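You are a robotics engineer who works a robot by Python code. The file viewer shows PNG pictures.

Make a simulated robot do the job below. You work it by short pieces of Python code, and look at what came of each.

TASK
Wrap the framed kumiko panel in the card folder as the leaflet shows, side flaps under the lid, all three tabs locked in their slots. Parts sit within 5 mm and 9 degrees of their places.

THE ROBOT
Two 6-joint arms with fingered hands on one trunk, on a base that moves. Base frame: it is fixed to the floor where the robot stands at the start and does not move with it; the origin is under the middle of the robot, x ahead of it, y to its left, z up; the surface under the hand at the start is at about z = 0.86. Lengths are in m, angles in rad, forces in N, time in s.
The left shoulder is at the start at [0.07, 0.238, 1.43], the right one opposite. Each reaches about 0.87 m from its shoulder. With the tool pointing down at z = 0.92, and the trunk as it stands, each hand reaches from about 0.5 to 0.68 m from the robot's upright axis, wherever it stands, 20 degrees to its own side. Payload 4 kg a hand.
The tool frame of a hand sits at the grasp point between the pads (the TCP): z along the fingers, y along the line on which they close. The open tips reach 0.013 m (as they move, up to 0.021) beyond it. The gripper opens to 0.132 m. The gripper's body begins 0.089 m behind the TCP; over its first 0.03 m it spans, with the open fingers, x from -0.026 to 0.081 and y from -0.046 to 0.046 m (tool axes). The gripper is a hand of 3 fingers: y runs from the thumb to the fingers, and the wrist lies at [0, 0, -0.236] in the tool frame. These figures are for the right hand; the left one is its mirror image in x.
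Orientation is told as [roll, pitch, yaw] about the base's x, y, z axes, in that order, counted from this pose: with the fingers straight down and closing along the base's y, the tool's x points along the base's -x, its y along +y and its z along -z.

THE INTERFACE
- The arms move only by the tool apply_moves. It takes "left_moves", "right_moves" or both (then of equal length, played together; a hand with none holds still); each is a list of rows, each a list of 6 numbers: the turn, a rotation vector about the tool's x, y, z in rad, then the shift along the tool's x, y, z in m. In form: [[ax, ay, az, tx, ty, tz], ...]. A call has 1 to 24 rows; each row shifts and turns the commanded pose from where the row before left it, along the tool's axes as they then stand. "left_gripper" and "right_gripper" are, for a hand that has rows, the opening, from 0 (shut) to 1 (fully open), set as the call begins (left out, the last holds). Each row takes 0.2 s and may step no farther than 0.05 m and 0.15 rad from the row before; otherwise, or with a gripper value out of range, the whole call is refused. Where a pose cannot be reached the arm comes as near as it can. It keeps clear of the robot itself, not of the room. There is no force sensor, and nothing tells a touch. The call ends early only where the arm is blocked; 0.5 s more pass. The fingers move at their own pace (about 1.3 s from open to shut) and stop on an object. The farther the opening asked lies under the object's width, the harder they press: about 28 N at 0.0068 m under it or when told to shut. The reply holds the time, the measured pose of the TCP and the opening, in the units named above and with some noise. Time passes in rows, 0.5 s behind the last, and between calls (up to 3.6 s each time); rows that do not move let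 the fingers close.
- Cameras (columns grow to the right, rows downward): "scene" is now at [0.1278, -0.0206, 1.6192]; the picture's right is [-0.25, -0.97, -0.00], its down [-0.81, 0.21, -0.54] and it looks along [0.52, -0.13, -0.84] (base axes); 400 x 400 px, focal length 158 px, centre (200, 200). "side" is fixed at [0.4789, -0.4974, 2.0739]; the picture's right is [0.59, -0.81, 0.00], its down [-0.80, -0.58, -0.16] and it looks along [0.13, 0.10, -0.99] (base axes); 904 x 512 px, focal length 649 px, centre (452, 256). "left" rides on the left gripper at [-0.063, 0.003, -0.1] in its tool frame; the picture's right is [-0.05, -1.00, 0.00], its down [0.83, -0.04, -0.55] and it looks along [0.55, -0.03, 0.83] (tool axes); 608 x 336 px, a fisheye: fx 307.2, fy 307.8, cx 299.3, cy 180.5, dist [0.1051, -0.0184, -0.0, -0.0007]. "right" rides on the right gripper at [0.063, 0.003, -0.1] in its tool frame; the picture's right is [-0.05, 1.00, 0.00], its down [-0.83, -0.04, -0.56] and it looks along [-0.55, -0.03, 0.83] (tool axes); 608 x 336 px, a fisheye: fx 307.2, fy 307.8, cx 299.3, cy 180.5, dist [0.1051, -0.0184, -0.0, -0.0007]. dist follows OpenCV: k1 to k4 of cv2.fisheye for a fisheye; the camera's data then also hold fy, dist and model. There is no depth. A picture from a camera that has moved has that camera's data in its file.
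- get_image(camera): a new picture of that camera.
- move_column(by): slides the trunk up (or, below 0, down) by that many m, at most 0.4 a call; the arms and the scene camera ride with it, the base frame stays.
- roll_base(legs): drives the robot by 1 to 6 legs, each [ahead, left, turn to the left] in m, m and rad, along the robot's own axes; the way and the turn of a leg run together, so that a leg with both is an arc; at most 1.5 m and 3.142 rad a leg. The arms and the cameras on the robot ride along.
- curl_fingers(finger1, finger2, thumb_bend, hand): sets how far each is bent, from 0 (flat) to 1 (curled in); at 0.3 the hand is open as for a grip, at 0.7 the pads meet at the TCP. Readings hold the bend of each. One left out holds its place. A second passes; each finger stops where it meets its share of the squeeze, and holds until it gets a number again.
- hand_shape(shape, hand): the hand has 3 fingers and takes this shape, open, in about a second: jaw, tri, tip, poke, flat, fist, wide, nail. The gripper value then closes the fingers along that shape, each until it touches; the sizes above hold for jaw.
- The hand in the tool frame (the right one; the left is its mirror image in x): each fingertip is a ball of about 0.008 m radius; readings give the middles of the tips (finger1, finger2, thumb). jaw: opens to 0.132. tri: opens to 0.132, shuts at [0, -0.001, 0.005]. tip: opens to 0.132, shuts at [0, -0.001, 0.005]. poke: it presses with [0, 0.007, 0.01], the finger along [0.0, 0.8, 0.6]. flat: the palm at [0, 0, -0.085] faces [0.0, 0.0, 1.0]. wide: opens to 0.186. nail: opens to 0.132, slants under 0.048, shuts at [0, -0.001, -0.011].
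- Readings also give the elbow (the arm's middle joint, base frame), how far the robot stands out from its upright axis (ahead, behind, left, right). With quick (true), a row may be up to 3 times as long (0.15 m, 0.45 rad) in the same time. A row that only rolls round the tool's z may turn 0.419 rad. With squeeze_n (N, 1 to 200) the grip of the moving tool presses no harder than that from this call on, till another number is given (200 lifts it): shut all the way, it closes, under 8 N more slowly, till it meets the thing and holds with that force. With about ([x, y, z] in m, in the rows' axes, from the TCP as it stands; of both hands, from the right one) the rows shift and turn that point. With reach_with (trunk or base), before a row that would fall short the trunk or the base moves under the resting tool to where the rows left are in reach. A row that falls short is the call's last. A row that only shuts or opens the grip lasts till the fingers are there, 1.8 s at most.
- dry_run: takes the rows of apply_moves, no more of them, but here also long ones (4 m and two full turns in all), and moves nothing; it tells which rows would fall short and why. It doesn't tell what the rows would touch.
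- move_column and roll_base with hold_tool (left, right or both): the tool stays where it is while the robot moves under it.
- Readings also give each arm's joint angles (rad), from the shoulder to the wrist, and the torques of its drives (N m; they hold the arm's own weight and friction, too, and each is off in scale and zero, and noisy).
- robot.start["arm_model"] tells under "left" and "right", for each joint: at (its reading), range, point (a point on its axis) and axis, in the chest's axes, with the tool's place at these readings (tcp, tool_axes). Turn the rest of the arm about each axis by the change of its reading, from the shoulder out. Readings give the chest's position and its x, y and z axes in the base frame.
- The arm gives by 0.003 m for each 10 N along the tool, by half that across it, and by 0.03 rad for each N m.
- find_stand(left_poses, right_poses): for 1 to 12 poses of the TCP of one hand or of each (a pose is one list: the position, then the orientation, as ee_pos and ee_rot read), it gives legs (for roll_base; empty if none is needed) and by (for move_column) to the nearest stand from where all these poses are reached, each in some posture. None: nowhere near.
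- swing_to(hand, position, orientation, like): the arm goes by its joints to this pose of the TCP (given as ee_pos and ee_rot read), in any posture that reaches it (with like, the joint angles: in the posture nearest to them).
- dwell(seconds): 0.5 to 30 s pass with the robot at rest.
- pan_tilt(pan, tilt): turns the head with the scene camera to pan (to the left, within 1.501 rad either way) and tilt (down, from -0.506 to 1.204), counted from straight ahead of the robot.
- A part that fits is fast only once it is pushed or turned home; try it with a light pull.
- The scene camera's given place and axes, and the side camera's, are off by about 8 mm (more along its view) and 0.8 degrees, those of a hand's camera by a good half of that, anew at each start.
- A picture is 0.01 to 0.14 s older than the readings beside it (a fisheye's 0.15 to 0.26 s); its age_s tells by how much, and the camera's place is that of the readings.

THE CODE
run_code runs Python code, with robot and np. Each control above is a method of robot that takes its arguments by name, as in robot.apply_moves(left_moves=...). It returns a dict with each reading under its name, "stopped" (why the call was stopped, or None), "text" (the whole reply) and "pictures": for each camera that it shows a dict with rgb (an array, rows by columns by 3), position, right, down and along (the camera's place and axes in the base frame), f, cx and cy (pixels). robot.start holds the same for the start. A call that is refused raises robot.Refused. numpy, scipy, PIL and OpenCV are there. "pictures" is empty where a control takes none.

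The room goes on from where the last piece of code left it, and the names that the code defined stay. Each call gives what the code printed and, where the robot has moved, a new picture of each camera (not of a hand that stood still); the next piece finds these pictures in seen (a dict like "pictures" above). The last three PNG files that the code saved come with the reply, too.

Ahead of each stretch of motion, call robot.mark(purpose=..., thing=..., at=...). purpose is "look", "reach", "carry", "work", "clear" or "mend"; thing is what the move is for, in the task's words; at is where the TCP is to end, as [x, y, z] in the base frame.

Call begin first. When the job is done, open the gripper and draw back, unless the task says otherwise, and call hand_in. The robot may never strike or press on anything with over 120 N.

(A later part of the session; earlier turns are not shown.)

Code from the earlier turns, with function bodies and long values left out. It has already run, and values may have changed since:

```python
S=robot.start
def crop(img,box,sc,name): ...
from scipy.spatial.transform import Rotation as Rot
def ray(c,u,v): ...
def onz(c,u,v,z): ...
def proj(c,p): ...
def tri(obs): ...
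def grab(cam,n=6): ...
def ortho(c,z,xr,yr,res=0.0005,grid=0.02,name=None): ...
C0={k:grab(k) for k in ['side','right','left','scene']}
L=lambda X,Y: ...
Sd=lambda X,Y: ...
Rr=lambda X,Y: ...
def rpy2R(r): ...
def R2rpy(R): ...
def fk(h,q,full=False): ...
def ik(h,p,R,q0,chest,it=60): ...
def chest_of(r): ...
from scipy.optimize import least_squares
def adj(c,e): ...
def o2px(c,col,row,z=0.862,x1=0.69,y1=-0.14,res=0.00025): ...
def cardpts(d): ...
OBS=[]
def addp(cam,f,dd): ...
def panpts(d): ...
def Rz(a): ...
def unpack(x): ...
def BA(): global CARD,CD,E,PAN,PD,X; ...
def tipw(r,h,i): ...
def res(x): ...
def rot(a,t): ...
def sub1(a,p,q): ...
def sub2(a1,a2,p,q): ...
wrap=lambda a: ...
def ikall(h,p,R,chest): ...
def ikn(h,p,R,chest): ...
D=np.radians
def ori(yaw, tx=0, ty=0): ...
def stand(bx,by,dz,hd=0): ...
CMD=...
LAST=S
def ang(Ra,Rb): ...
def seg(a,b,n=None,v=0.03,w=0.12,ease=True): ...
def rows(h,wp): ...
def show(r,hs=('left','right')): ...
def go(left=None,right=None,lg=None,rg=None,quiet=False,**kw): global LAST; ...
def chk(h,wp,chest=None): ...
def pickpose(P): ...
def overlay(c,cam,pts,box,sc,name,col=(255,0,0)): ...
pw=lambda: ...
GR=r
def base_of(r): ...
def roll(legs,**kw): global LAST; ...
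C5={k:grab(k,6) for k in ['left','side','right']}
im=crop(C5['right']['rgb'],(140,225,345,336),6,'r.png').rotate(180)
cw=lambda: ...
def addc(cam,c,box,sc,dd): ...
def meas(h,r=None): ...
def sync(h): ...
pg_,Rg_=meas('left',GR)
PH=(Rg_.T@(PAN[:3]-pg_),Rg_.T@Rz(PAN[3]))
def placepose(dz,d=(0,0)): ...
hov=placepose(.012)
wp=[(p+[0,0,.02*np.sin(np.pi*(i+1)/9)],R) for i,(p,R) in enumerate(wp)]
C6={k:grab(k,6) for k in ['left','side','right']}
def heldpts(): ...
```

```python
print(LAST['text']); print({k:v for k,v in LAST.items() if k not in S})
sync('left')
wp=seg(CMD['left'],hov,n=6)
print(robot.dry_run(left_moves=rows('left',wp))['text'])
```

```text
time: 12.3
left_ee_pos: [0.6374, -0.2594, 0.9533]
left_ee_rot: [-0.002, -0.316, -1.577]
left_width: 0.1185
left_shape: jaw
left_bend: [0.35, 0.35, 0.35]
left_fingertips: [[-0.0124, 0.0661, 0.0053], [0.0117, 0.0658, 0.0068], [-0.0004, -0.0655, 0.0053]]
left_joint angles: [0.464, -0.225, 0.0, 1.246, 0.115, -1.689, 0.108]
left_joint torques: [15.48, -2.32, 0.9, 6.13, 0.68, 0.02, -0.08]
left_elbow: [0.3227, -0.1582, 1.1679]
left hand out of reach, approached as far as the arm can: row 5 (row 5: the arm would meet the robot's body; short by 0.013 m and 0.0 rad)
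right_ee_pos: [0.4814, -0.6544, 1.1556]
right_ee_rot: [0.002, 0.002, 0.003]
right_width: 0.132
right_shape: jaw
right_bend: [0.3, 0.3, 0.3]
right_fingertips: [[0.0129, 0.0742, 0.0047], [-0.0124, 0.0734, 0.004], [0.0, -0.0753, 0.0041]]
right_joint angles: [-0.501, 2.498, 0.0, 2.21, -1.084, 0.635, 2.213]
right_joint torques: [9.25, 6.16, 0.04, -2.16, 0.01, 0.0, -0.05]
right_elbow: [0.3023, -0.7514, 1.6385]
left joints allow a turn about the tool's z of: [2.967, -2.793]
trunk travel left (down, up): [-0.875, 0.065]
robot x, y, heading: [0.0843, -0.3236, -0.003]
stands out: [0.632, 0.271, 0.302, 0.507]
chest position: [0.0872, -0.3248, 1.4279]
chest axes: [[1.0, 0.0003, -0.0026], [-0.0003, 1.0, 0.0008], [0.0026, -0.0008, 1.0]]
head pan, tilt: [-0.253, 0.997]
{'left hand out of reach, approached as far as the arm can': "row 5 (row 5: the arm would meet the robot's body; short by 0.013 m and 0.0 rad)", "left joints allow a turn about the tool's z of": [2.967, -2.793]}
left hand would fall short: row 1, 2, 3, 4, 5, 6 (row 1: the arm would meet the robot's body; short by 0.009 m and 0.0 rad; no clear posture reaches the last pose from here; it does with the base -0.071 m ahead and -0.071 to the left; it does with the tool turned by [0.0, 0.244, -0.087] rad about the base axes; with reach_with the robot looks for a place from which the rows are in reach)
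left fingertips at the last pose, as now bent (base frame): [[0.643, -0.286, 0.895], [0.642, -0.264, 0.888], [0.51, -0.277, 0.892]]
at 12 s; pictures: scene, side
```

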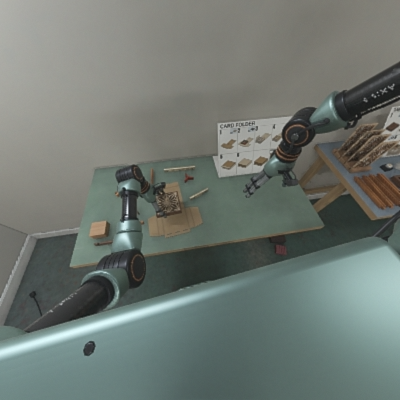

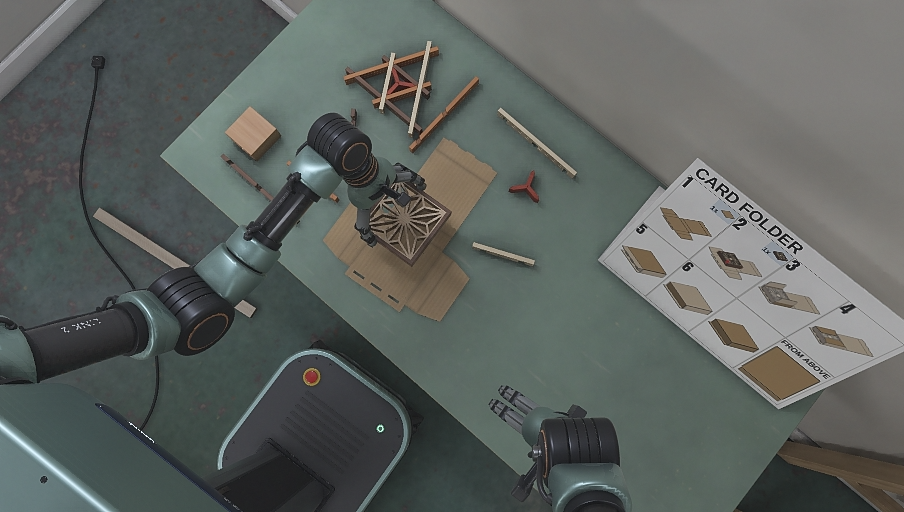

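```python
import re
def fkw(h,q,r=None):
    cp,cR=chest_of(r or LAST);P,T=fk(h,q);return cp+cR@P,cR@T
qc=np.array(LAST['left_joint angles']);Pc,Tc=fkw('left',qc);dp=CMD['left'][0]-Pc
for q0 in (-.2,0,.2,.35,.5,.65,.8,1.0):
    q1s=np.arange(0.05,-.41,-.025);qs=[]
    a=qc.copy();a[1]=0.05;qs.append(a);b=a.copy();b[0]=(q0+qc[0])/2;qs.append(b)
    for q1 in q1s:
        q=qc.copy();q[0]=q0;q[1]=q1;qs.append(q)
    wp=[(fkw('left',q)[0]+dp,fkw('left',q)[1]) for q in qs]
    t=robot.dry_run(left_moves=rows('left',wp))['text'];m=re.search(r'row (\d+)',t)
    print(q0,round(qs[int(m.group(1))-1][1],3) if m else None,t[t.find('('):][:90])
```

```text
-0.2 -0.2 (row 13: the arm would meet the robot's body; short by 0.007 m and 0.017 rad; no clear pos
0 -0.2 (row 13: the arm would meet the robot's body; short by 0.007 m and 0.017 rad; no clear pos
0.2 -0.2 (row 13: the arm would meet the robot's body; short by 0.013 m and 0.017 rad; no clear pos
0.35 -0.2 (row 13: the arm would meet the robot's body; short by 0.009 m and 0.017 rad; no clear pos
0.5 -0.25 (row 15: the arm would meet the robot's body; short by 0.008 m and 0.017 rad; no clear pos
0.65 -0.3 (row 17: the arm would meet the robot's body; short by 0.01 m and 0.017 rad; no clear post
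0.8 -0.35 (row 19: the arm would meet the robot's body; short by 0.016 m and 0.017 rad; the last pos
1.0 -0.4 (row 21: the arm would meet the robot's body; short by 0.019 m and 0.035 rad; the last pos
at 12 s; pictures: scene, side
```

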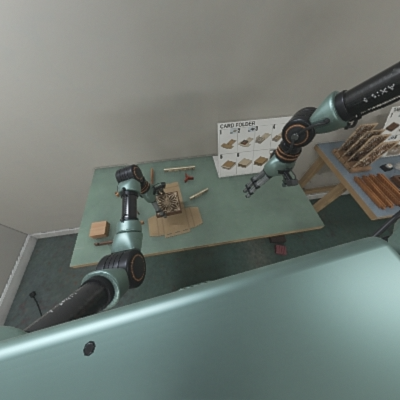

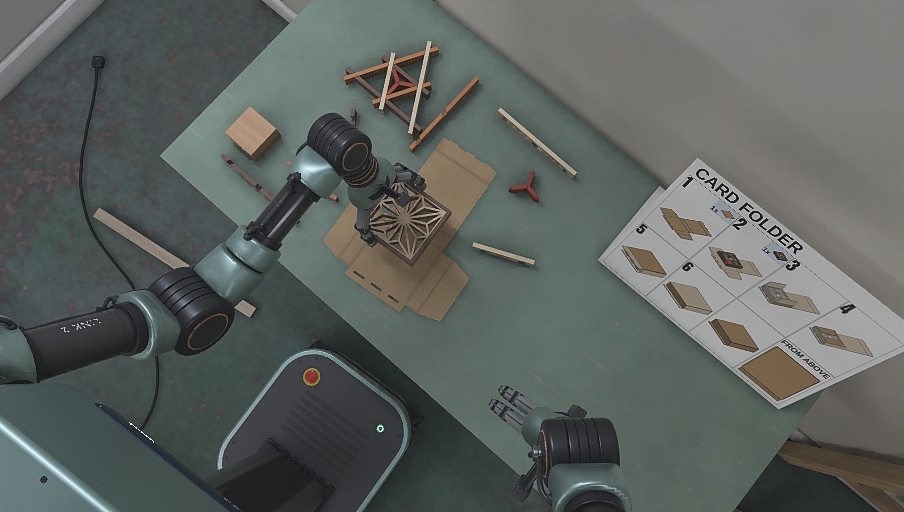

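```python
def bodylim(q0): return np.interp(q0,[.35,.5,.65,.8,1.0],[-.178,-.228,-.28,-.33,-.38])
def ikn(h,p,R,chest):
    o=[(min(m,q[1]-bodylim(q[0])),q) for m,q in ikall(h,p,R,chest) if q[1]<1.57 and q[5]<0]
    return o
poses=[('Lplace','left',placepose(0)[0],placepose(0)[1]),
('R1','right',[.577,-.44,.87],ori(0,10)),('R2','right',[.577,-.38,.93],ori(0,25)),('R3','right',[.577,-.35,.895],ori(0,35)),
('L1','left',[.56,-.155,.87],ori(180,-10)),('L3','left',[.56,-.25,.895],ori(180,-35)),
('Lhold2','left',[.55,-.298,.90],ori(-90,-35,0)),
('Rlid','right',[.73,-.365,.87],Rz(D(-30))@ori(0,30)),('Rlid2','right',[.70,-.365,.87],Rz(D(-30))@ori(0,25)),('Rlidv','right',[.66,-.35,1.0],ori(45,35)),('Rlidd','right',[.55,-.33,.9],ori(45,40)),
('Lfront','left',[.5,-.28,.88],ori(-90,-40,15))]
print([p[0] for p in poses])
for bx in (-.01,.02,.05):
  for by in (-.315,-.335):
    for dz in (0,-.06,-.12):
        st=(bx,by,dz);print(st,[(lambda o:round(float(o[0][0]),2) if o else None)(ikn(h,p,R,stand(*st))) for n,h,p,R in poses])
```

```text
['Lplace', 'R1', 'R2', 'R3', 'L1', 'L3', 'Lhold2', 'Rlid', 'Rlid2', 'Rlidv', 'Rlidd', 'Lfront']
(-0.01, -0.315, 0) [0.07, 0.15, 0.13, 0.17, 0.17, 0.18, 0.08, None, None, None, 0.11, 0.06]
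(-0.01, -0.315, -0.06) [0.03, 0.12, 0.11, 0.13, 0.15, 0.16, 0.04, None, None, 0.27, 0.08, 0.04]
(-0.01, -0.315, -0.12) [0.0, 0.11, 0.11, 0.12, 0.15, 0.15, 0.03, None, None, 0.27, 0.07, 0.01]
(-0.01, -0.335, 0) [0.1, 0.13, 0.09, 0.15, 0.21, 0.21, 0.11, None, None, None, 0.08, 0.1]
(-0.01, -0.335, -0.06) [0.06, 0.09, 0.07, 0.1, 0.19, 0.19, 0.08, None, None, 0.24, 0.04, 0.09]
(-0.01, -0.335, -0.12) [0.04, 0.07, 0.07, 0.08, 0.17, 0.19, 0.07, None, None, 0.23, 0.02, 0.08]
(0.02, -0.315, 0) [-0.0, 0.09, 0.07, 0.11, 0.12, 0.13, 0.02, None, None, 0.23, 0.06, 0.05]
(0.02, -0.315, -0.06) [-0.04, 0.07, 0.06, 0.08, 0.11, 0.11, -0.01, None, 0.2, 0.22, 0.03, 0.02]
(0.02, -0.315, -0.12) [-0.07, 0.06, 0.05, 0.07, 0.11, 0.11, -0.03, 0.23, 0.15, 0.22, 0.01, -0.01]
(0.02, -0.335, 0) [0.03, 0.06, 0.03, 0.07, 0.16, 0.17, 0.05, None, None, 0.2, 0.02, 0.1]
(0.02, -0.335, -0.06) [-0.01, 0.03, 0.01, 0.04, 0.15, 0.15, 0.03, None, None, 0.18, -0.01, 0.08]
(0.02, -0.335, -0.12) [-0.02, 0.01, 0.01, 0.02, 0.12, 0.16, 0.02, 0.21, 0.12, 0.18, -0.03, 0.06]
(0.05, -0.315, 0) [-0.07, 0.04, 0.02, 0.05, 0.09, 0.09, -0.01, None, None, 0.17, 0.03, 0.04]
(0.05, -0.315, -0.06) [-0.11, 0.01, 0.0, 0.03, 0.08, 0.08, -0.04, 0.2, 0.11, 0.16, 0.0, 0.01]
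(0.05, -0.315, -0.12) [-0.14, 0.0, -0.0, 0.02, 0.07, 0.07, -0.07, 0.16, 0.08, 0.14, -0.02, -0.03]
(0.05, -0.335, 0) [-0.04, -0.0, -0.03, 0.02, 0.14, 0.14, 0.03, None, None, 0.13, -0.02, 0.09]
(0.05, -0.335, -0.06) [-0.07, -0.03, -0.05, -0.02, 0.13, 0.13, 0.01, 0.17, 0.08, 0.12, -0.04, 0.07]
(0.05, -0.335, -0.12) [-0.09, -0.05, -0.06, -0.03, 0.07, 0.13, -0.02, 0.13, 0.05, 0.13, -0.08, 0.05]
at 12 s; pictures: none, as the robot has not moved
```

```python
_go=go
def go(left=None,right=None,lg=None,rg=None,quiet=False,dry=True,**kw):
    global LAST
    W={h:list(w) for h,w in (('left',left),('right',right)) if w};n=max(len(w) for w in W.values())
    for h in W: W[h]+=[W[h][-1]]*(n-len(W[h]))
    k=int(np.ceil(n/24));m=int(np.ceil(n/k))
    for i in range(0,n,m):
        a=dict(kw);mv={h+'_moves':rows(h,W[h][i:i+m]) for h in W}
        if dry:
            t=robot.dry_run(**mv)['text']
            if 'fall short' in t: raise RuntimeError('dry run: '+t)
        for h,g in (('left',lg),('right',rg)):
            if h in W and g is not None and i==0:a[h+'_gripper']=g
        r=robot.apply_moves(**mv,**a);LAST=r
        for h in W: CMD[h]=(np.array(W[h][i:i+m][-1][0]),W[h][i:i+m][-1][1])
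        bad=[k_ for k_ in r if k_ not in S and 'joints allow' not in k_]
        if r['stopped'] or bad:
            print('NOTE',r['stopped'],{k_:r[k_] for k_ in bad})
            if r['stopped'] or any('reach' in b for b in bad):
                show(r,list(W))
                for h in W: sync(h)
                raise RuntimeError('move ended early')
    if not quiet: show(r,list(W))
    return r
sync('left');sync('right')
robot.mark(purpose='carry',thing='framed kumiko panel',at=placepose(0)[0].tolist())
r=roll([[-.085,-.004,0]])
wp=seg(CMD['left'],placepose(.010),n=6);chk('left',wp)
r=go(left=wp)
C6={k:grab(k,6) for k in ['left','side','right']}
overlay(C6['left'],'left',cw()+heldpts(),(110,0,500,336),3.4,'l.png')
overlay(C6['side'],'side',cw()+heldpts(),(315,185,480,330),8,'s.png')
overlay(C6['right'],'right',cw()+heldpts(),(435,80,608,220),7,'r.png')
```

```text
t 13.9 stopped None chest [-0.0046, -0.3284, 1.4292]
left [ 0.5479 -0.2637  0.9554] err mm [ 0.  -2.   2.1] rot err [ 0.002 -0.007 -0.002] w 0.1185 bend [0.35, 0.35, 0.35] 
   tips [[-0.0124, 0.0661, 0.0053], [0.0117, 0.0658, 0.0068], [-0.0004, -0.0655, 0.0053]] 
   q [0.461, -0.227, 0.0, 1.25, 0.112, -1.689, 0.106] tq [15.62, -2.4, 0.9, 6.42, 0.68, 0.13, -0.05]
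right [ 0.3904 -0.66    1.1588] err mm [-2.3 -3.   3.2] rot err [ 0.002 -0.004 -0.005] w 0.132 bend [0.3, 0.3, 0.3] 
   tips [[0.0129, 0.0742, 0.0047], [-0.0124, 0.0734, 0.004], [0.0, -0.0753, 0.0041]] 
   q [-0.501, 2.498, 0.0, 2.21, -1.084, 0.635, 2.213] tq [9.25, 5.8, 0.11, -2.21, -0.1, -0.03, 0.0]
[-0.0051, -0.327, -0.001]
left 6 margins [0.01, 0.02, 0.03, 0.05, 0.06, 0.07]
t 15.7 stopped None chest [0.0021, -0.3288, 1.4291]
left [ 0.5814 -0.2763  0.8951] err mm [ 4.1 -1.3  0.4] rot err [ 0.005 -0.006 -0.003] w 0.1185 bend [0.35, 0.35, 0.35] 
   tips [[-0.0124, 0.0661, 0.0053], [0.0117, 0.0658, 0.0068], [-0.0004, -0.0655, 0.0053]] 
   q [0.599, -0.209, 0.0, 0.846, 0.14, -1.408, 0.11] tq [15.89, -2.78, 0.91, 6.62, 0.54, -0.02, -0.06]
at 16 s; pictures: scene, right, left, side, l.png, s.png, r.png
```

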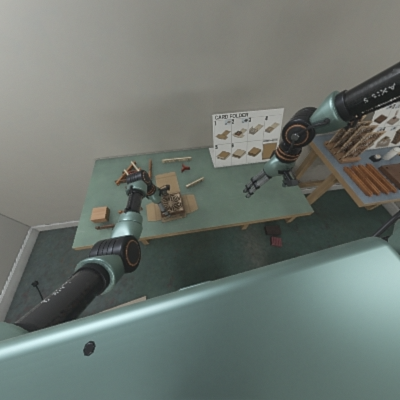

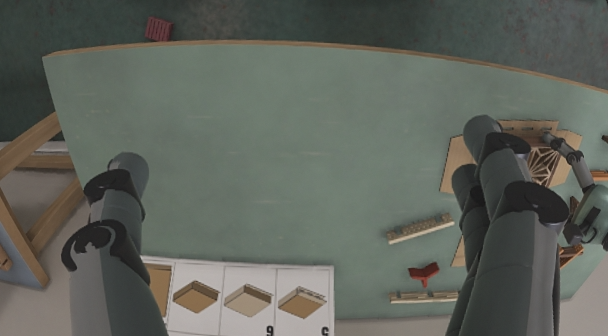

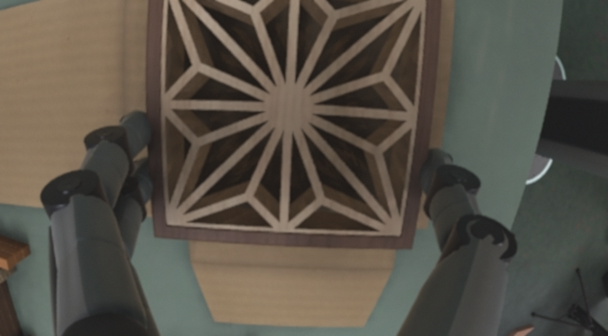

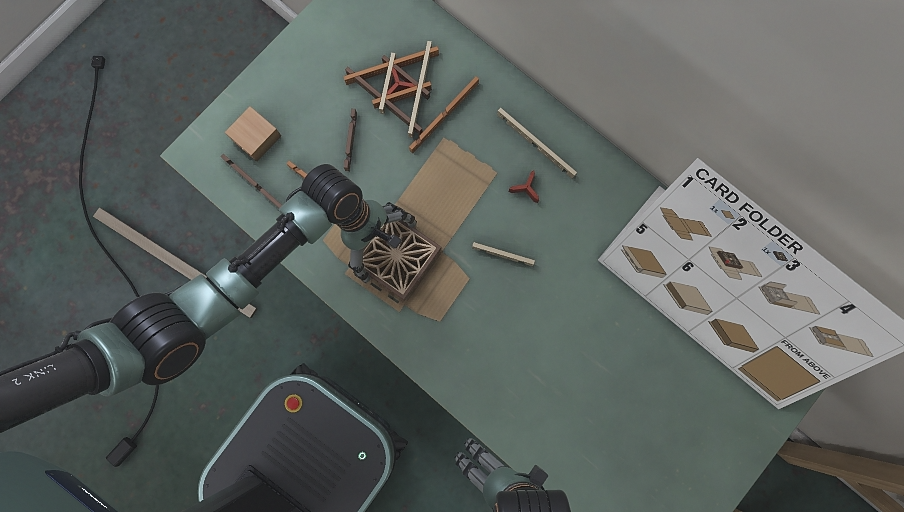

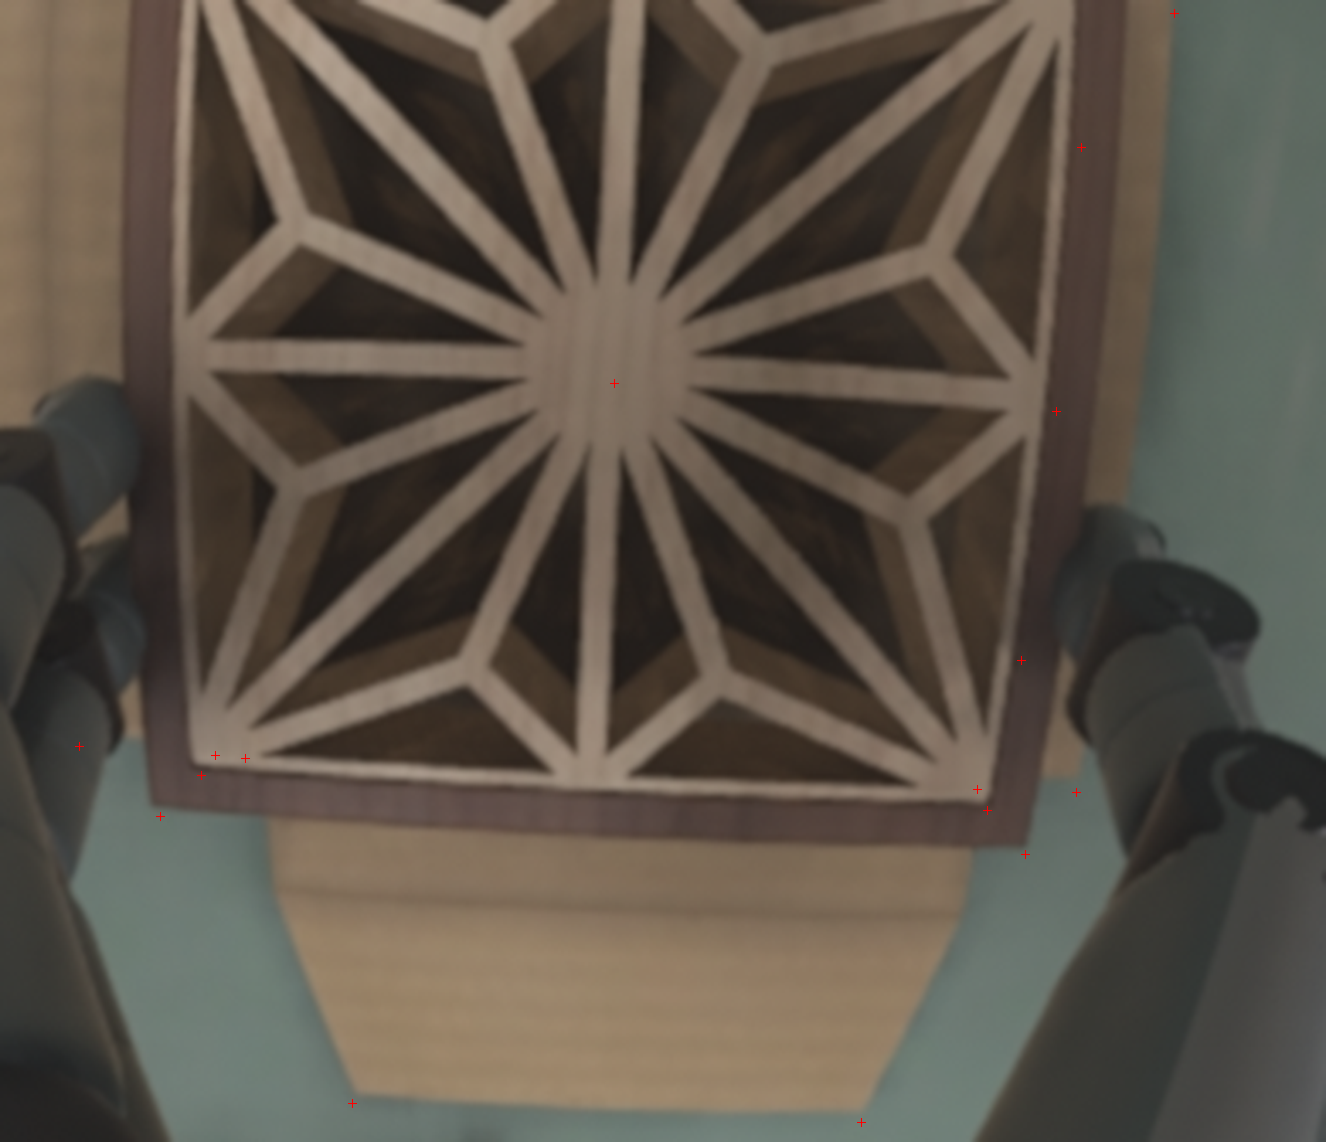

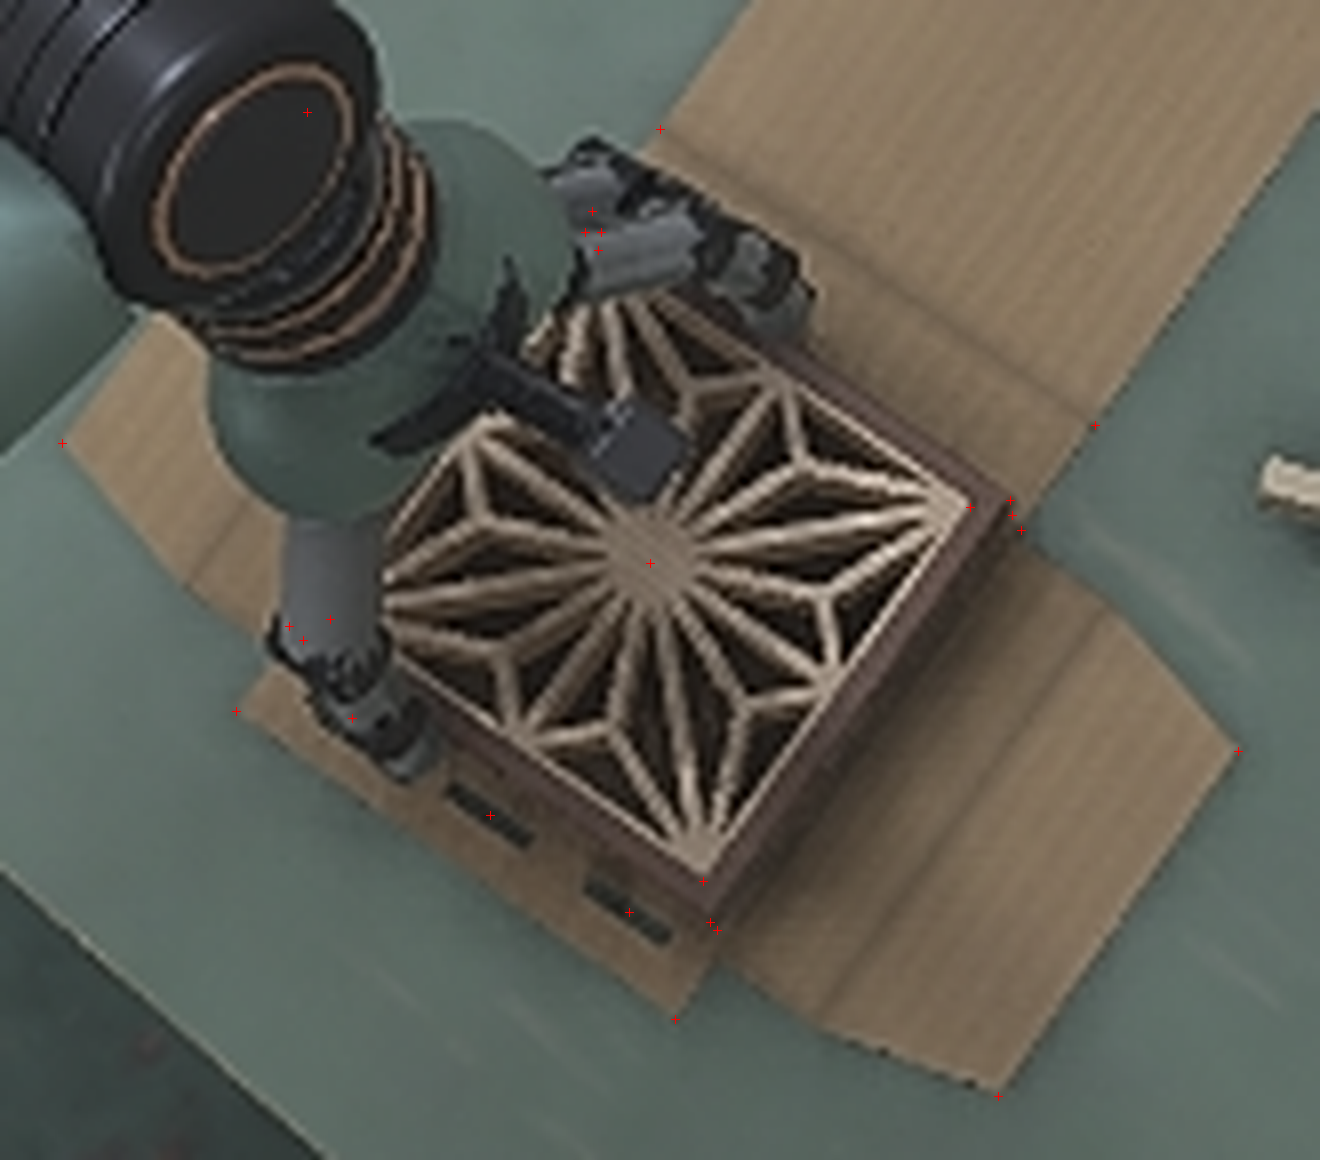

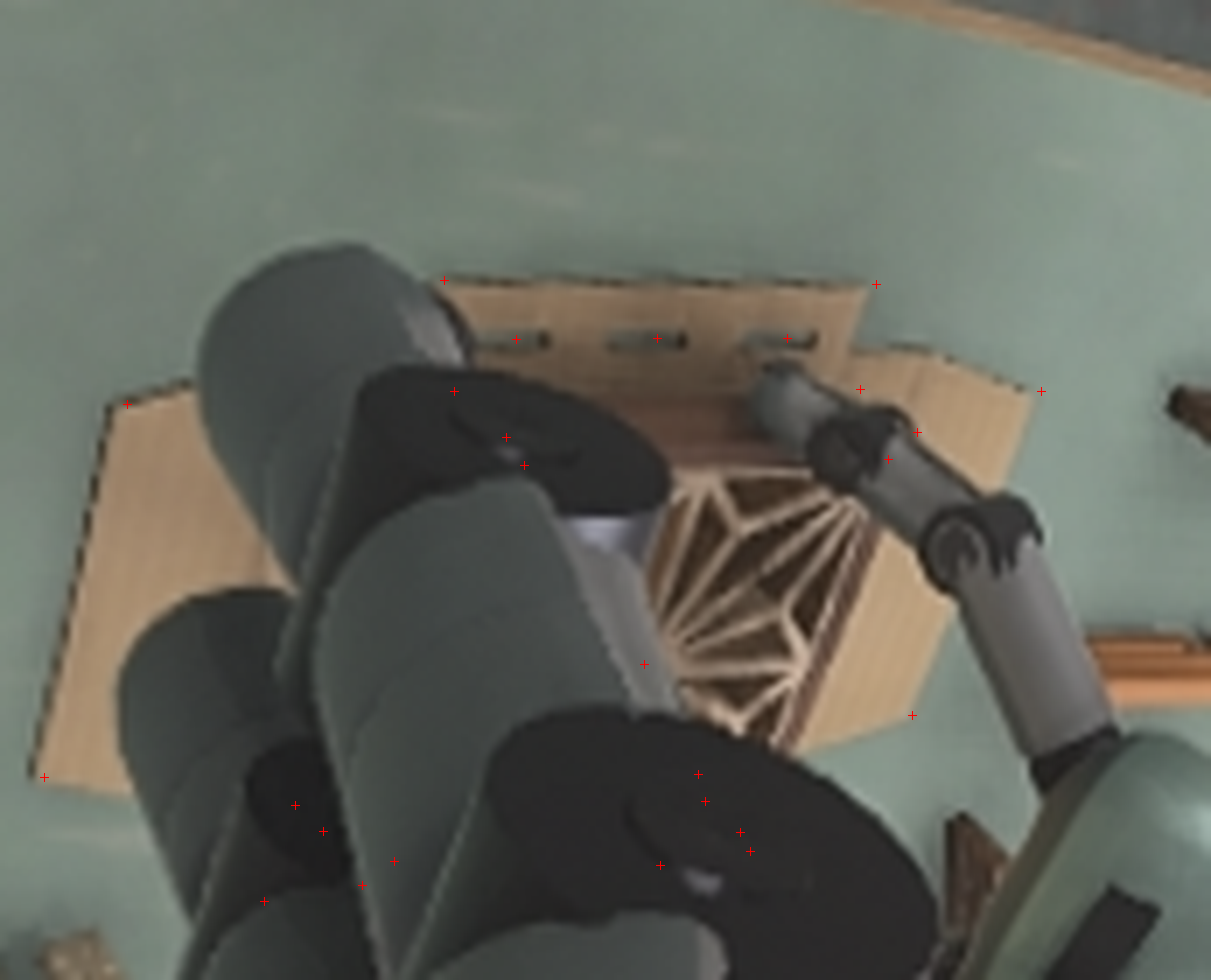

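```python
OBS=[o for o in OBS if o[1] is not C5['left'] and o[1] is not C5['right']]
addc('left',C6['left'],(110,0),3.4,dict(LF=(358,1093),LN=(866,1111),lipL=(1079,775)))
addc('right',C6['right'],(435,80),7,dict(lipL=(868,286),s2=(648,339),s1=(781,339),RN=(112,407),RF=(37,781),LN=(1036,392),LF=(906,716)))
BA()
def px(box,sc,p): return np.array([box[0]+p[0]/sc-.5,box[1]+p[1]/sc-.5])
HO=[('left',C6['left'],k,px((110,0),3.4,p)) for k,p in dict(C=(608,371),iFL=(195,765),iNL=(988,801),oFL=(152,805),oNL=(1027,846)).items()]
HO+=[('side',C6['side'],k,px((315,185),8,p)) for k,p in dict(C=(651,555),iFR=(969,503),iNR=(705,878),oFR=(1010,497),oNR=(708,917)).items()]
def fitpan(HO,x0):
    PP=panpts(PD)
    f=lambda x:np.concatenate([proj(adj(c,E[cam]),x[:3]+Rot.from_rotvec(x[3:]).as_matrix()@np.array(PP[k]))-uv for cam,c,k,uv in HO]+[x[3:5]/.02])
    o=least_squares(f,x0);print(o.x,np.round(o.fun,1));return o.x
xh=fitpan(HO,np.array([.58,-.297,.897,0,0,.02]))
fitpan(HO[:5],xh)
print('offset from card',xh[:3]-CARD[:3],xh[5]-CARD[3])
print('card from left cam',[ (onz(adj(c,E[cam]),*uv,CARD[2])-(CARD[:3]+Rz(CARD[3])@np.r_[cardpts(CD)[k],0]))*1e3 for cam,c,kind,k,uv in OBS if c is C6['left']])
```

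```text
{'left': array([ 0.0047,  0.0047, -0.0088, -0.0002,  0.0057, -0.0063]), 'right': array([ 0.0003,  0.0012, -0.0013, -0.0056,  0.0051, -0.007 ]), 'side': array([ 0.0031,  0.0006, -0.0035,  0.0034,  0.0012,  0.0063])} 
card [ 0.5766 -0.2984  0.8631  0.0206] [0.0004 0.0004 0.0009 0.0016] [0.0636 0.0633 0.027  0.0456 0.0309 0.0141] 
panel [ 0.6108  0.0675  0.9239 -0.0354] [0.0002 0.0002 0.0009 0.0015] [0.0596 0.0529 0.0219] rms 0.7802639903949058
[ 0.5819 -0.2988  0.8966  0.0043 -0.0001  0.0172] [ 0.4 -0.8 -0.1 -0.1 -0.1  0.2  0.4  0.4 -0.4  0.2 -0.2  0.1  0.  -0.4 -0.3 -0.5 -0.  -0.5  0.2 -0.3  0.2 -0. ]
[ 0.582  -0.2987  0.897  -0.0015  0.0018  0.0187] [ 0.1 -0.7 -0.1 -0.  -0.1  0.2  0.5  0.5 -0.4  0.2 -0.1  0.1]
offset from card [ 0.0053 -0.0004  0.0335] -0.003420051037119825
card from left cam [array([-0.3585,  0.0097,  0.    ]), array([-0.0495,  0.1455,  0.    ]), array([ 0.1458, -0.2224,  0.    ])]
at 16 s; pictures: none, as the robot has not moved
```

```python
p,R=CMD['left'];G=rot([0,0,1],.003)@rot([1,0,0],-.003);R=G@R
p1=p+[-.005,.0004,-.007];p2=p+[-.005,.0004,-.0128]
robot.mark(purpose='carry',thing='framed kumiko panel',at=[.5764,-.276,.8835])
r=go(left=seg(CMD['left'],(p1,R),n=2,ease=False)+seg((p1,R),(p2,R),n=3,ease=False))
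C7={k:grab(k,6) for k in ['left','side']}
PAN=np.r_[CARD[:2]+[.0003,0],CARD[2]+PD[2],CARD[3]]
overlay(C7['left'],'left',cw()+pw(),(110,0,500,336),3.4,'l.png')
overlay(C7['side'],'side',cw()+pw(),(315,185,480,330),8,'s.png')
```

```text
t 17.0 stopped None chest [0.0013, -0.3274, 1.4283]
left [ 0.5756 -0.2768  0.8863] err mm [ 3.3 -2.2  4.4] rot err [ 0.002 -0.006  0.   ] w 0.1179 bend [0.35, 0.35, 0.35] 
   tips [[-0.0124, 0.0661, 0.0053], [0.0117, 0.0658, 0.0068], [-0.0004, -0.0655, 0.0053]] 
   q [0.586, -0.206, 0.0, 0.831, 0.147, -1.381, 0.106] tq [14.0, -2.42, 0.92, 4.47, 0.6, -0.03, -0.06]
at 17 s; pictures: scene, left, side, l.png, s.png
```

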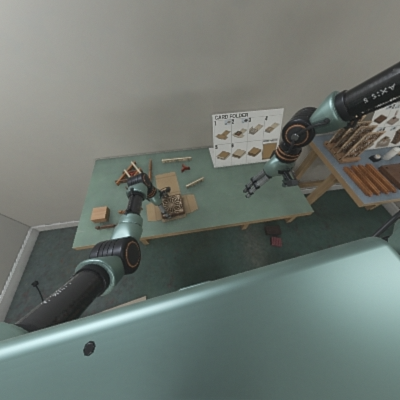

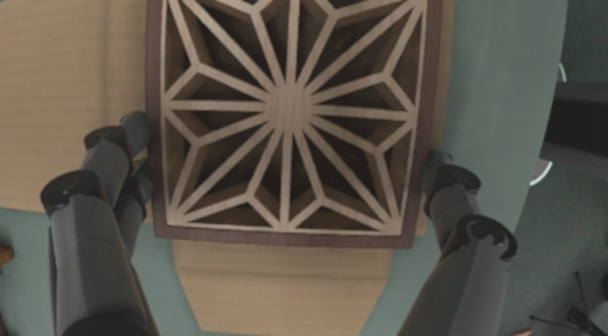

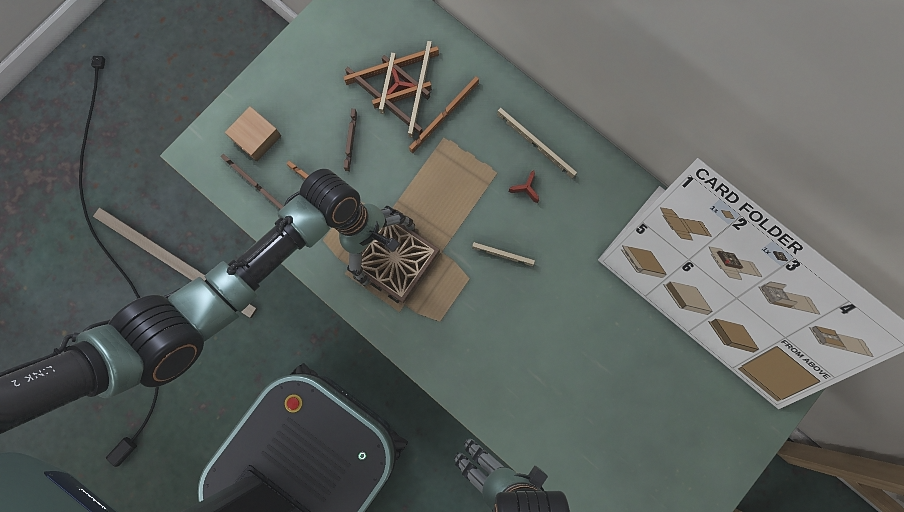

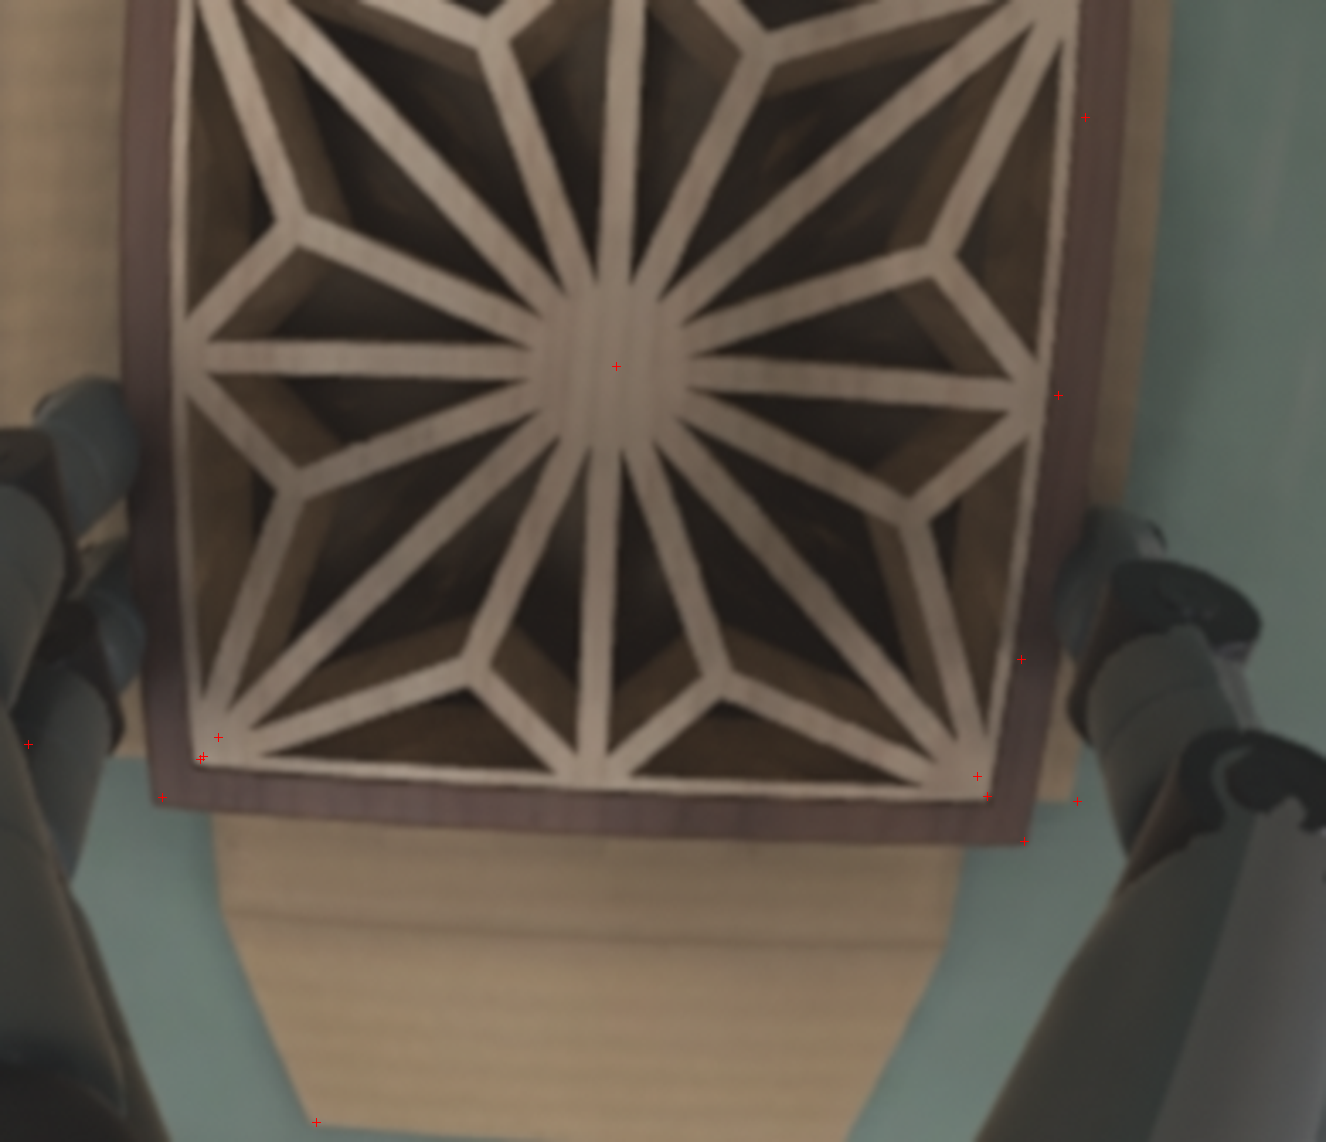

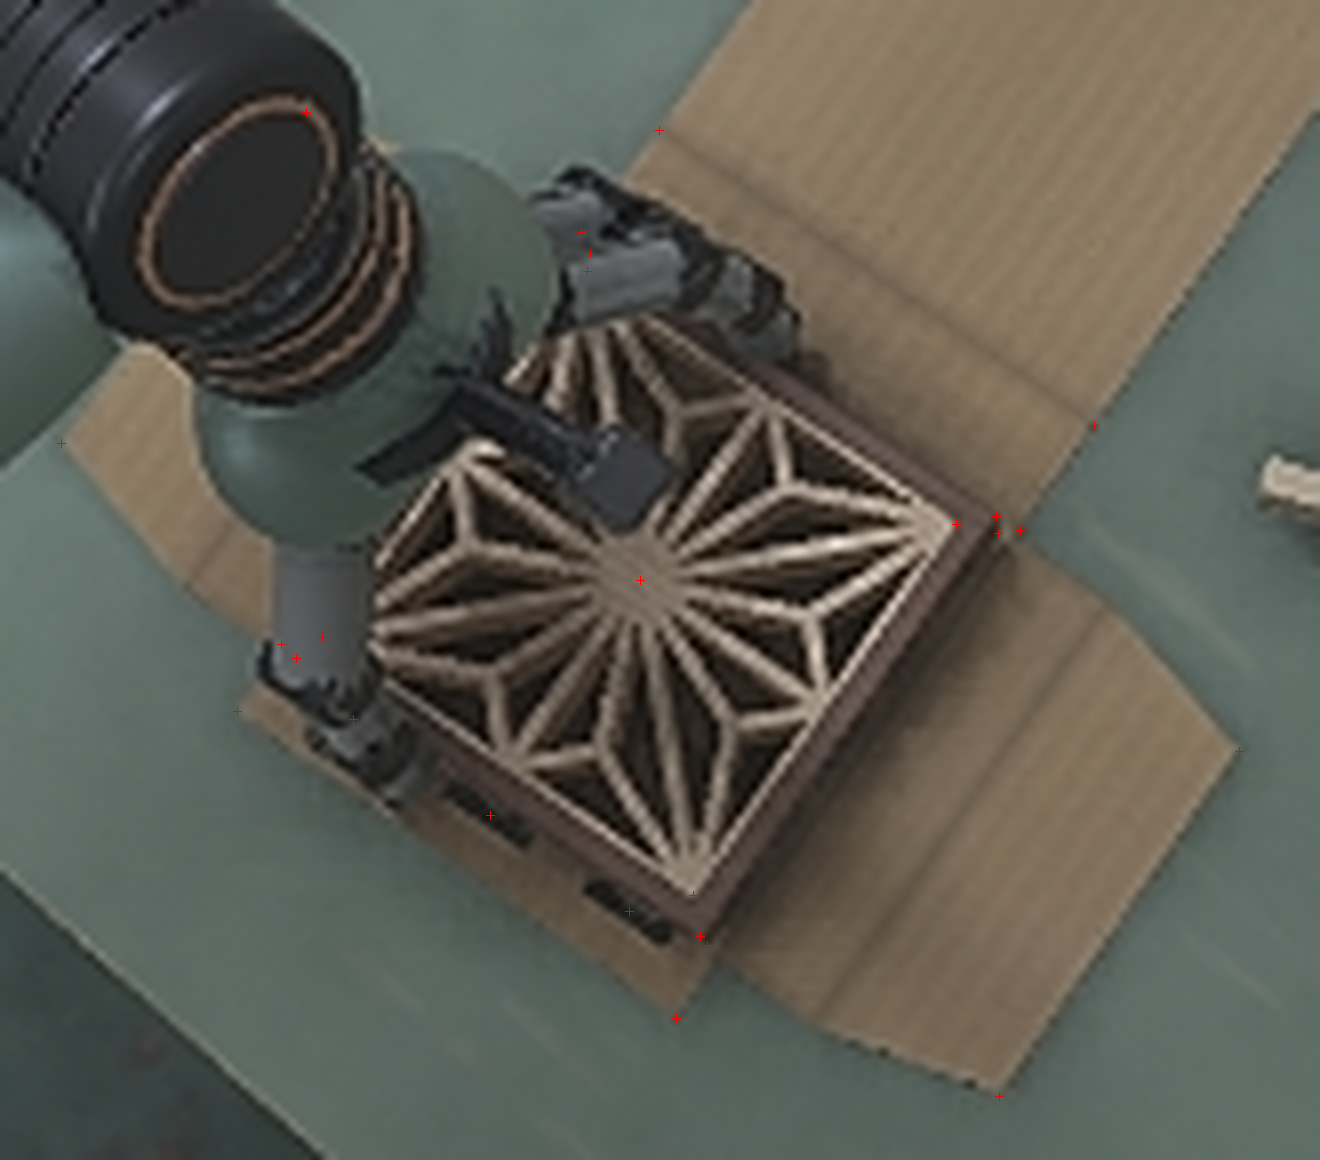

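```python
PD[2]=.024;PAN[2]=CARD[2]+.024
qr=np.array(LAST['right_joint angles'])
tgt=(np.array([.575,-.49,.955]),Rz(CARD[3])@ori(0,20))
sol=ikn('right',*tgt,chest_of(LAST));print(sol)
qt=sol[0][1];cp,cR=chest_of(LAST)
a=fkw('right',qr)[0];b=tgt[0]
for s in np.linspace(0,1,11):
    P_,T_,pts,_=fk('right',qr+(qt-qr)*s,True);P_=cp+cR@P_
    d=P_-a;u=(b-a)/np.linalg.norm(b-a);t=np.clip(d@u,0,np.linalg.norm(b-a))
    print(round(s,1),P_,'dev',round(np.linalg.norm(d-u*t),3),'z',T_[:,2].round(2),'elbow',cp+pts[3],'wrist',cp+pts[5])
wp=seg(meas('right'),tgt,n=12);CMD['right']=meas('right')
print(robot.dry_run(right_moves=rows('right',wp))['text'])
print('leaflet',[tri([(adj(C0['side'],E['side']),*p),(C0['scene'],*q)]) for p,q in [((697.5,158),(266,106)),((598,260),(262,158))]])
```

```text
[(np.float64(0.26029432051820345), array([ 0.5474,  0.0159,  0.    ,  1.1367,  0.3653, -1.6872, -1.5569]))]
0.0 [ 0.3914 -0.6566  1.1578] dev 0.0 z [ 0.  0. -1.] elbow [ 0.216  -0.7557  1.6403] wrist [ 0.3911 -0.6572  1.3953]
0.1 [ 0.4915 -0.6326  1.2082] dev 0.108 z [ 0.37  0.32 -0.87] elbow [ 0.172  -0.8128  1.6039] wrist [ 0.4046 -0.7084  1.4159]
0.2 [ 0.5794 -0.6623  1.2905] dev 0.229 z [ 0.72  0.42 -0.55] elbow [ 0.134  -0.8546  1.5493] wrist [ 0.409  -0.7613  1.4228]
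0.3 [ 0.6322 -0.746   1.3664] dev 0.331 z [ 0.95  0.27 -0.19] elbow [ 0.1073 -0.8787  1.4812] wrist [ 0.4087 -0.8097  1.4122]
0.4 [ 0.6451 -0.8599  1.396 ] dev 0.403 z [ 1.   -0.06  0.06] elbow [ 0.0954 -0.8834  1.4062] wrist [ 0.4093 -0.8468  1.3838]
0.5 [ 0.631  -0.9635  1.3566] dev 0.437 z [ 0.91 -0.41  0.08] elbow [ 0.0997 -0.8685  1.3313] wrist [ 0.4164 -0.8659  1.3404]
0.6 [ 0.6107 -1.0144  1.2542] dev 0.431 z [ 0.75 -0.65 -0.14] elbow [ 0.1192 -0.8349  1.264 ] wrist [ 0.4339 -0.8613  1.2886]
0.7 [ 0.6    -0.9841  1.1218] dev 0.39 z [ 0.58 -0.66 -0.48] elbow [ 0.1506 -0.7846  1.2106] wrist [ 0.4631 -0.8293  1.2373]
0.8 [ 0.6003 -0.8685  1.0052] dev 0.317 z [ 0.42 -0.42 -0.8 ] elbow [ 0.1888 -0.7208  1.176 ] wrist [ 0.5013 -0.7687  1.1964]
0.9 [ 0.5983 -0.6902  0.9439] dev 0.184 z [ 0.24 -0.04 -0.97] elbow [ 0.2275 -0.6474  1.163 ] wrist [ 0.5423 -0.6812  1.1747]
1.0 [ 0.5751 -0.49    0.955 ] dev 0.0 z [-0.    0.34 -0.94] elbow [ 0.2603 -0.5688  1.1717] wrist [ 0.577  -0.5713  1.1786]
right hand would fall short: row 2, 3, 4, 5, 6, 7, 8, 9, 10, 11, 12 (row 2: joint 2 at its end (1 is at the shoulder); short by 0.023 m and 0.017 rad; another posture of the arm reaches the last pose; with reach_with the robot looks for a place from which the rows are in reach)
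right fingertips at the last pose, as now bent (base frame): [[0.561, -0.418, 0.978], [0.585, -0.418, 0.978], [0.576, -0.558, 0.927]]
leaflet [(array([ 0.9398, -0.618 ,  1.1499]), [array([-0.1, -0.9]), array([0.2, 0.1])]), (array([ 0.7903, -0.6075,  0.8988]), [array([0. , 0.3]), array([-0.1, -0. ])])]
at 17 s; pictures: scene, side
```

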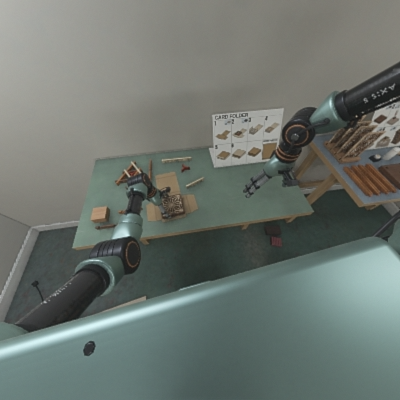

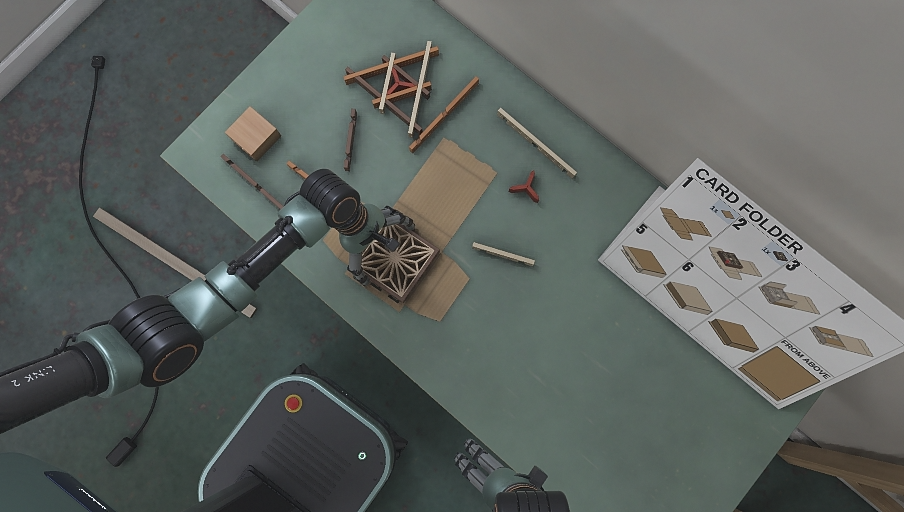

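```python
robot.mark(purpose='reach',thing='right side flap of the card folder',at=[.578,-.44,.872])
r=robot.hand_shape(shape='poke',hand='right');LAST=r;print(r['right_fingertips'],r['right_bend'],r['right_width'])
try:
    r=robot.swing_to(hand='right',position=tgt[0].tolist(),orientation=R2rpy(tgt[1]).tolist(),like=qt.tolist());LAST=r;CMD['right']=tgt;show(r)
except robot.Refused as e: print('refused',e)
```

```text
[[0.0117, 0.0144, -0.0172], [-0.0123, 0.0151, -0.0178], [-0.0004, 0.0268, -0.0118]] [0.73, 0.73, 1.0] 0.0
t 26.4 stopped None chest [0.0017, -0.3271, 1.4291]
left [ 0.5757 -0.277   0.8863] err mm [ 3.4 -2.4  4.4] rot err [ 0.    -0.004 -0.   ] w 0.1178 bend [0.35, 0.35, 0.35] 
   tips [[-0.012, 0.065, 0.0064], [0.0128, 0.0648, 0.0056], [-0.0004, -0.0655, 0.0053]] 
   q [0.585, -0.206, 0.0, 0.838, 0.145, -1.384, 0.106] tq [13.78, -1.8, 0.9, 4.91, 0.23, 0.03, -0.06]
right [ 0.5761 -0.4896  0.9537] err mm [ 1.1  0.4 -1.3] rot err [-0.001  0.005  0.001] w 0.0 bend [0.73, 0.73, 1.0] 
   tips [[0.012, 0.0153, -0.021], [-0.0116, 0.016, -0.0211], [0.0008, 0.0273, -0.0166]] 
   q [0.539, 0.014, 0.0, 1.154, 0.363, -1.696, -1.552] tq [13.69, -0.26, 0.12, 6.26, 0.33, 0.01, 0.03]
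at 26 s; pictures: scene, right, side
```

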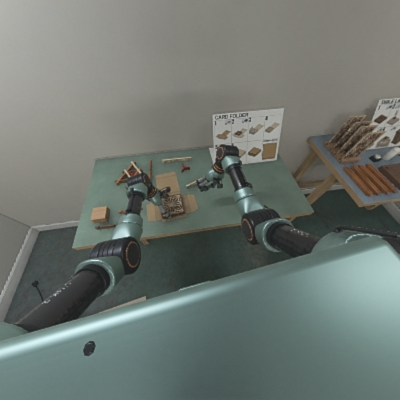

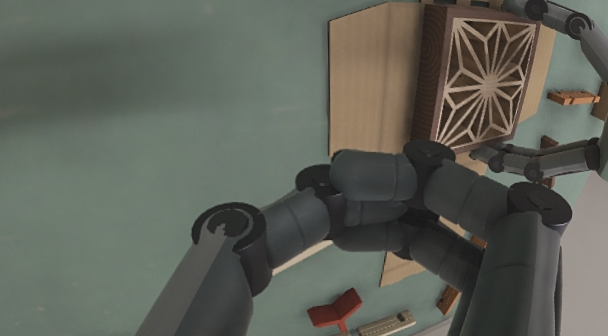

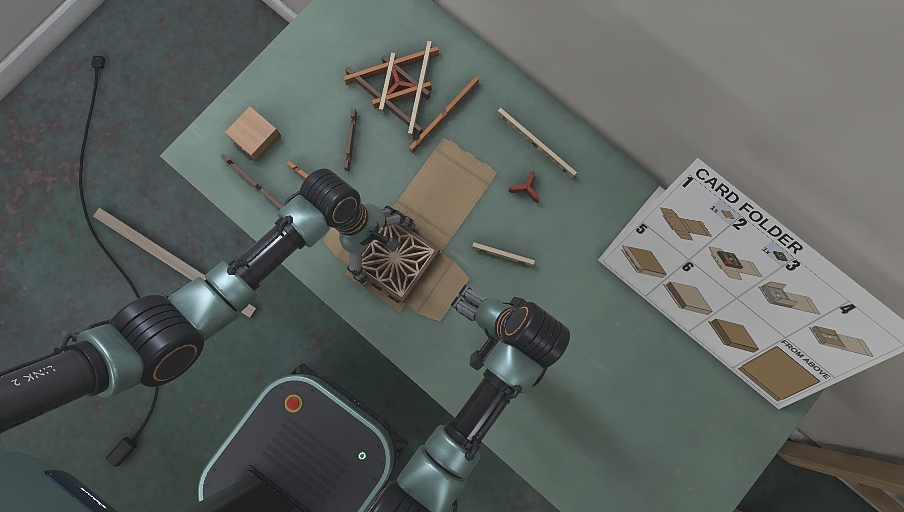

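```python
C8={k:grab(k,6) for k in ['right','side']}
overlay(C8['right'],'right',[tipw(LAST,'right',i) for i in range(3)]+cw()+pw(),(170,100,590,336),3.3,'r.png')
overlay(C8['side'],'side',[tipw(LAST,'right',i) for i in range(3)],(420,250,580,380),8,'s.png')
crop(C5['right']['rgb'],(548,140,608,290),8,'l.png')
```

```text
at 26 s; pictures: r.png, s.png, l.png
```

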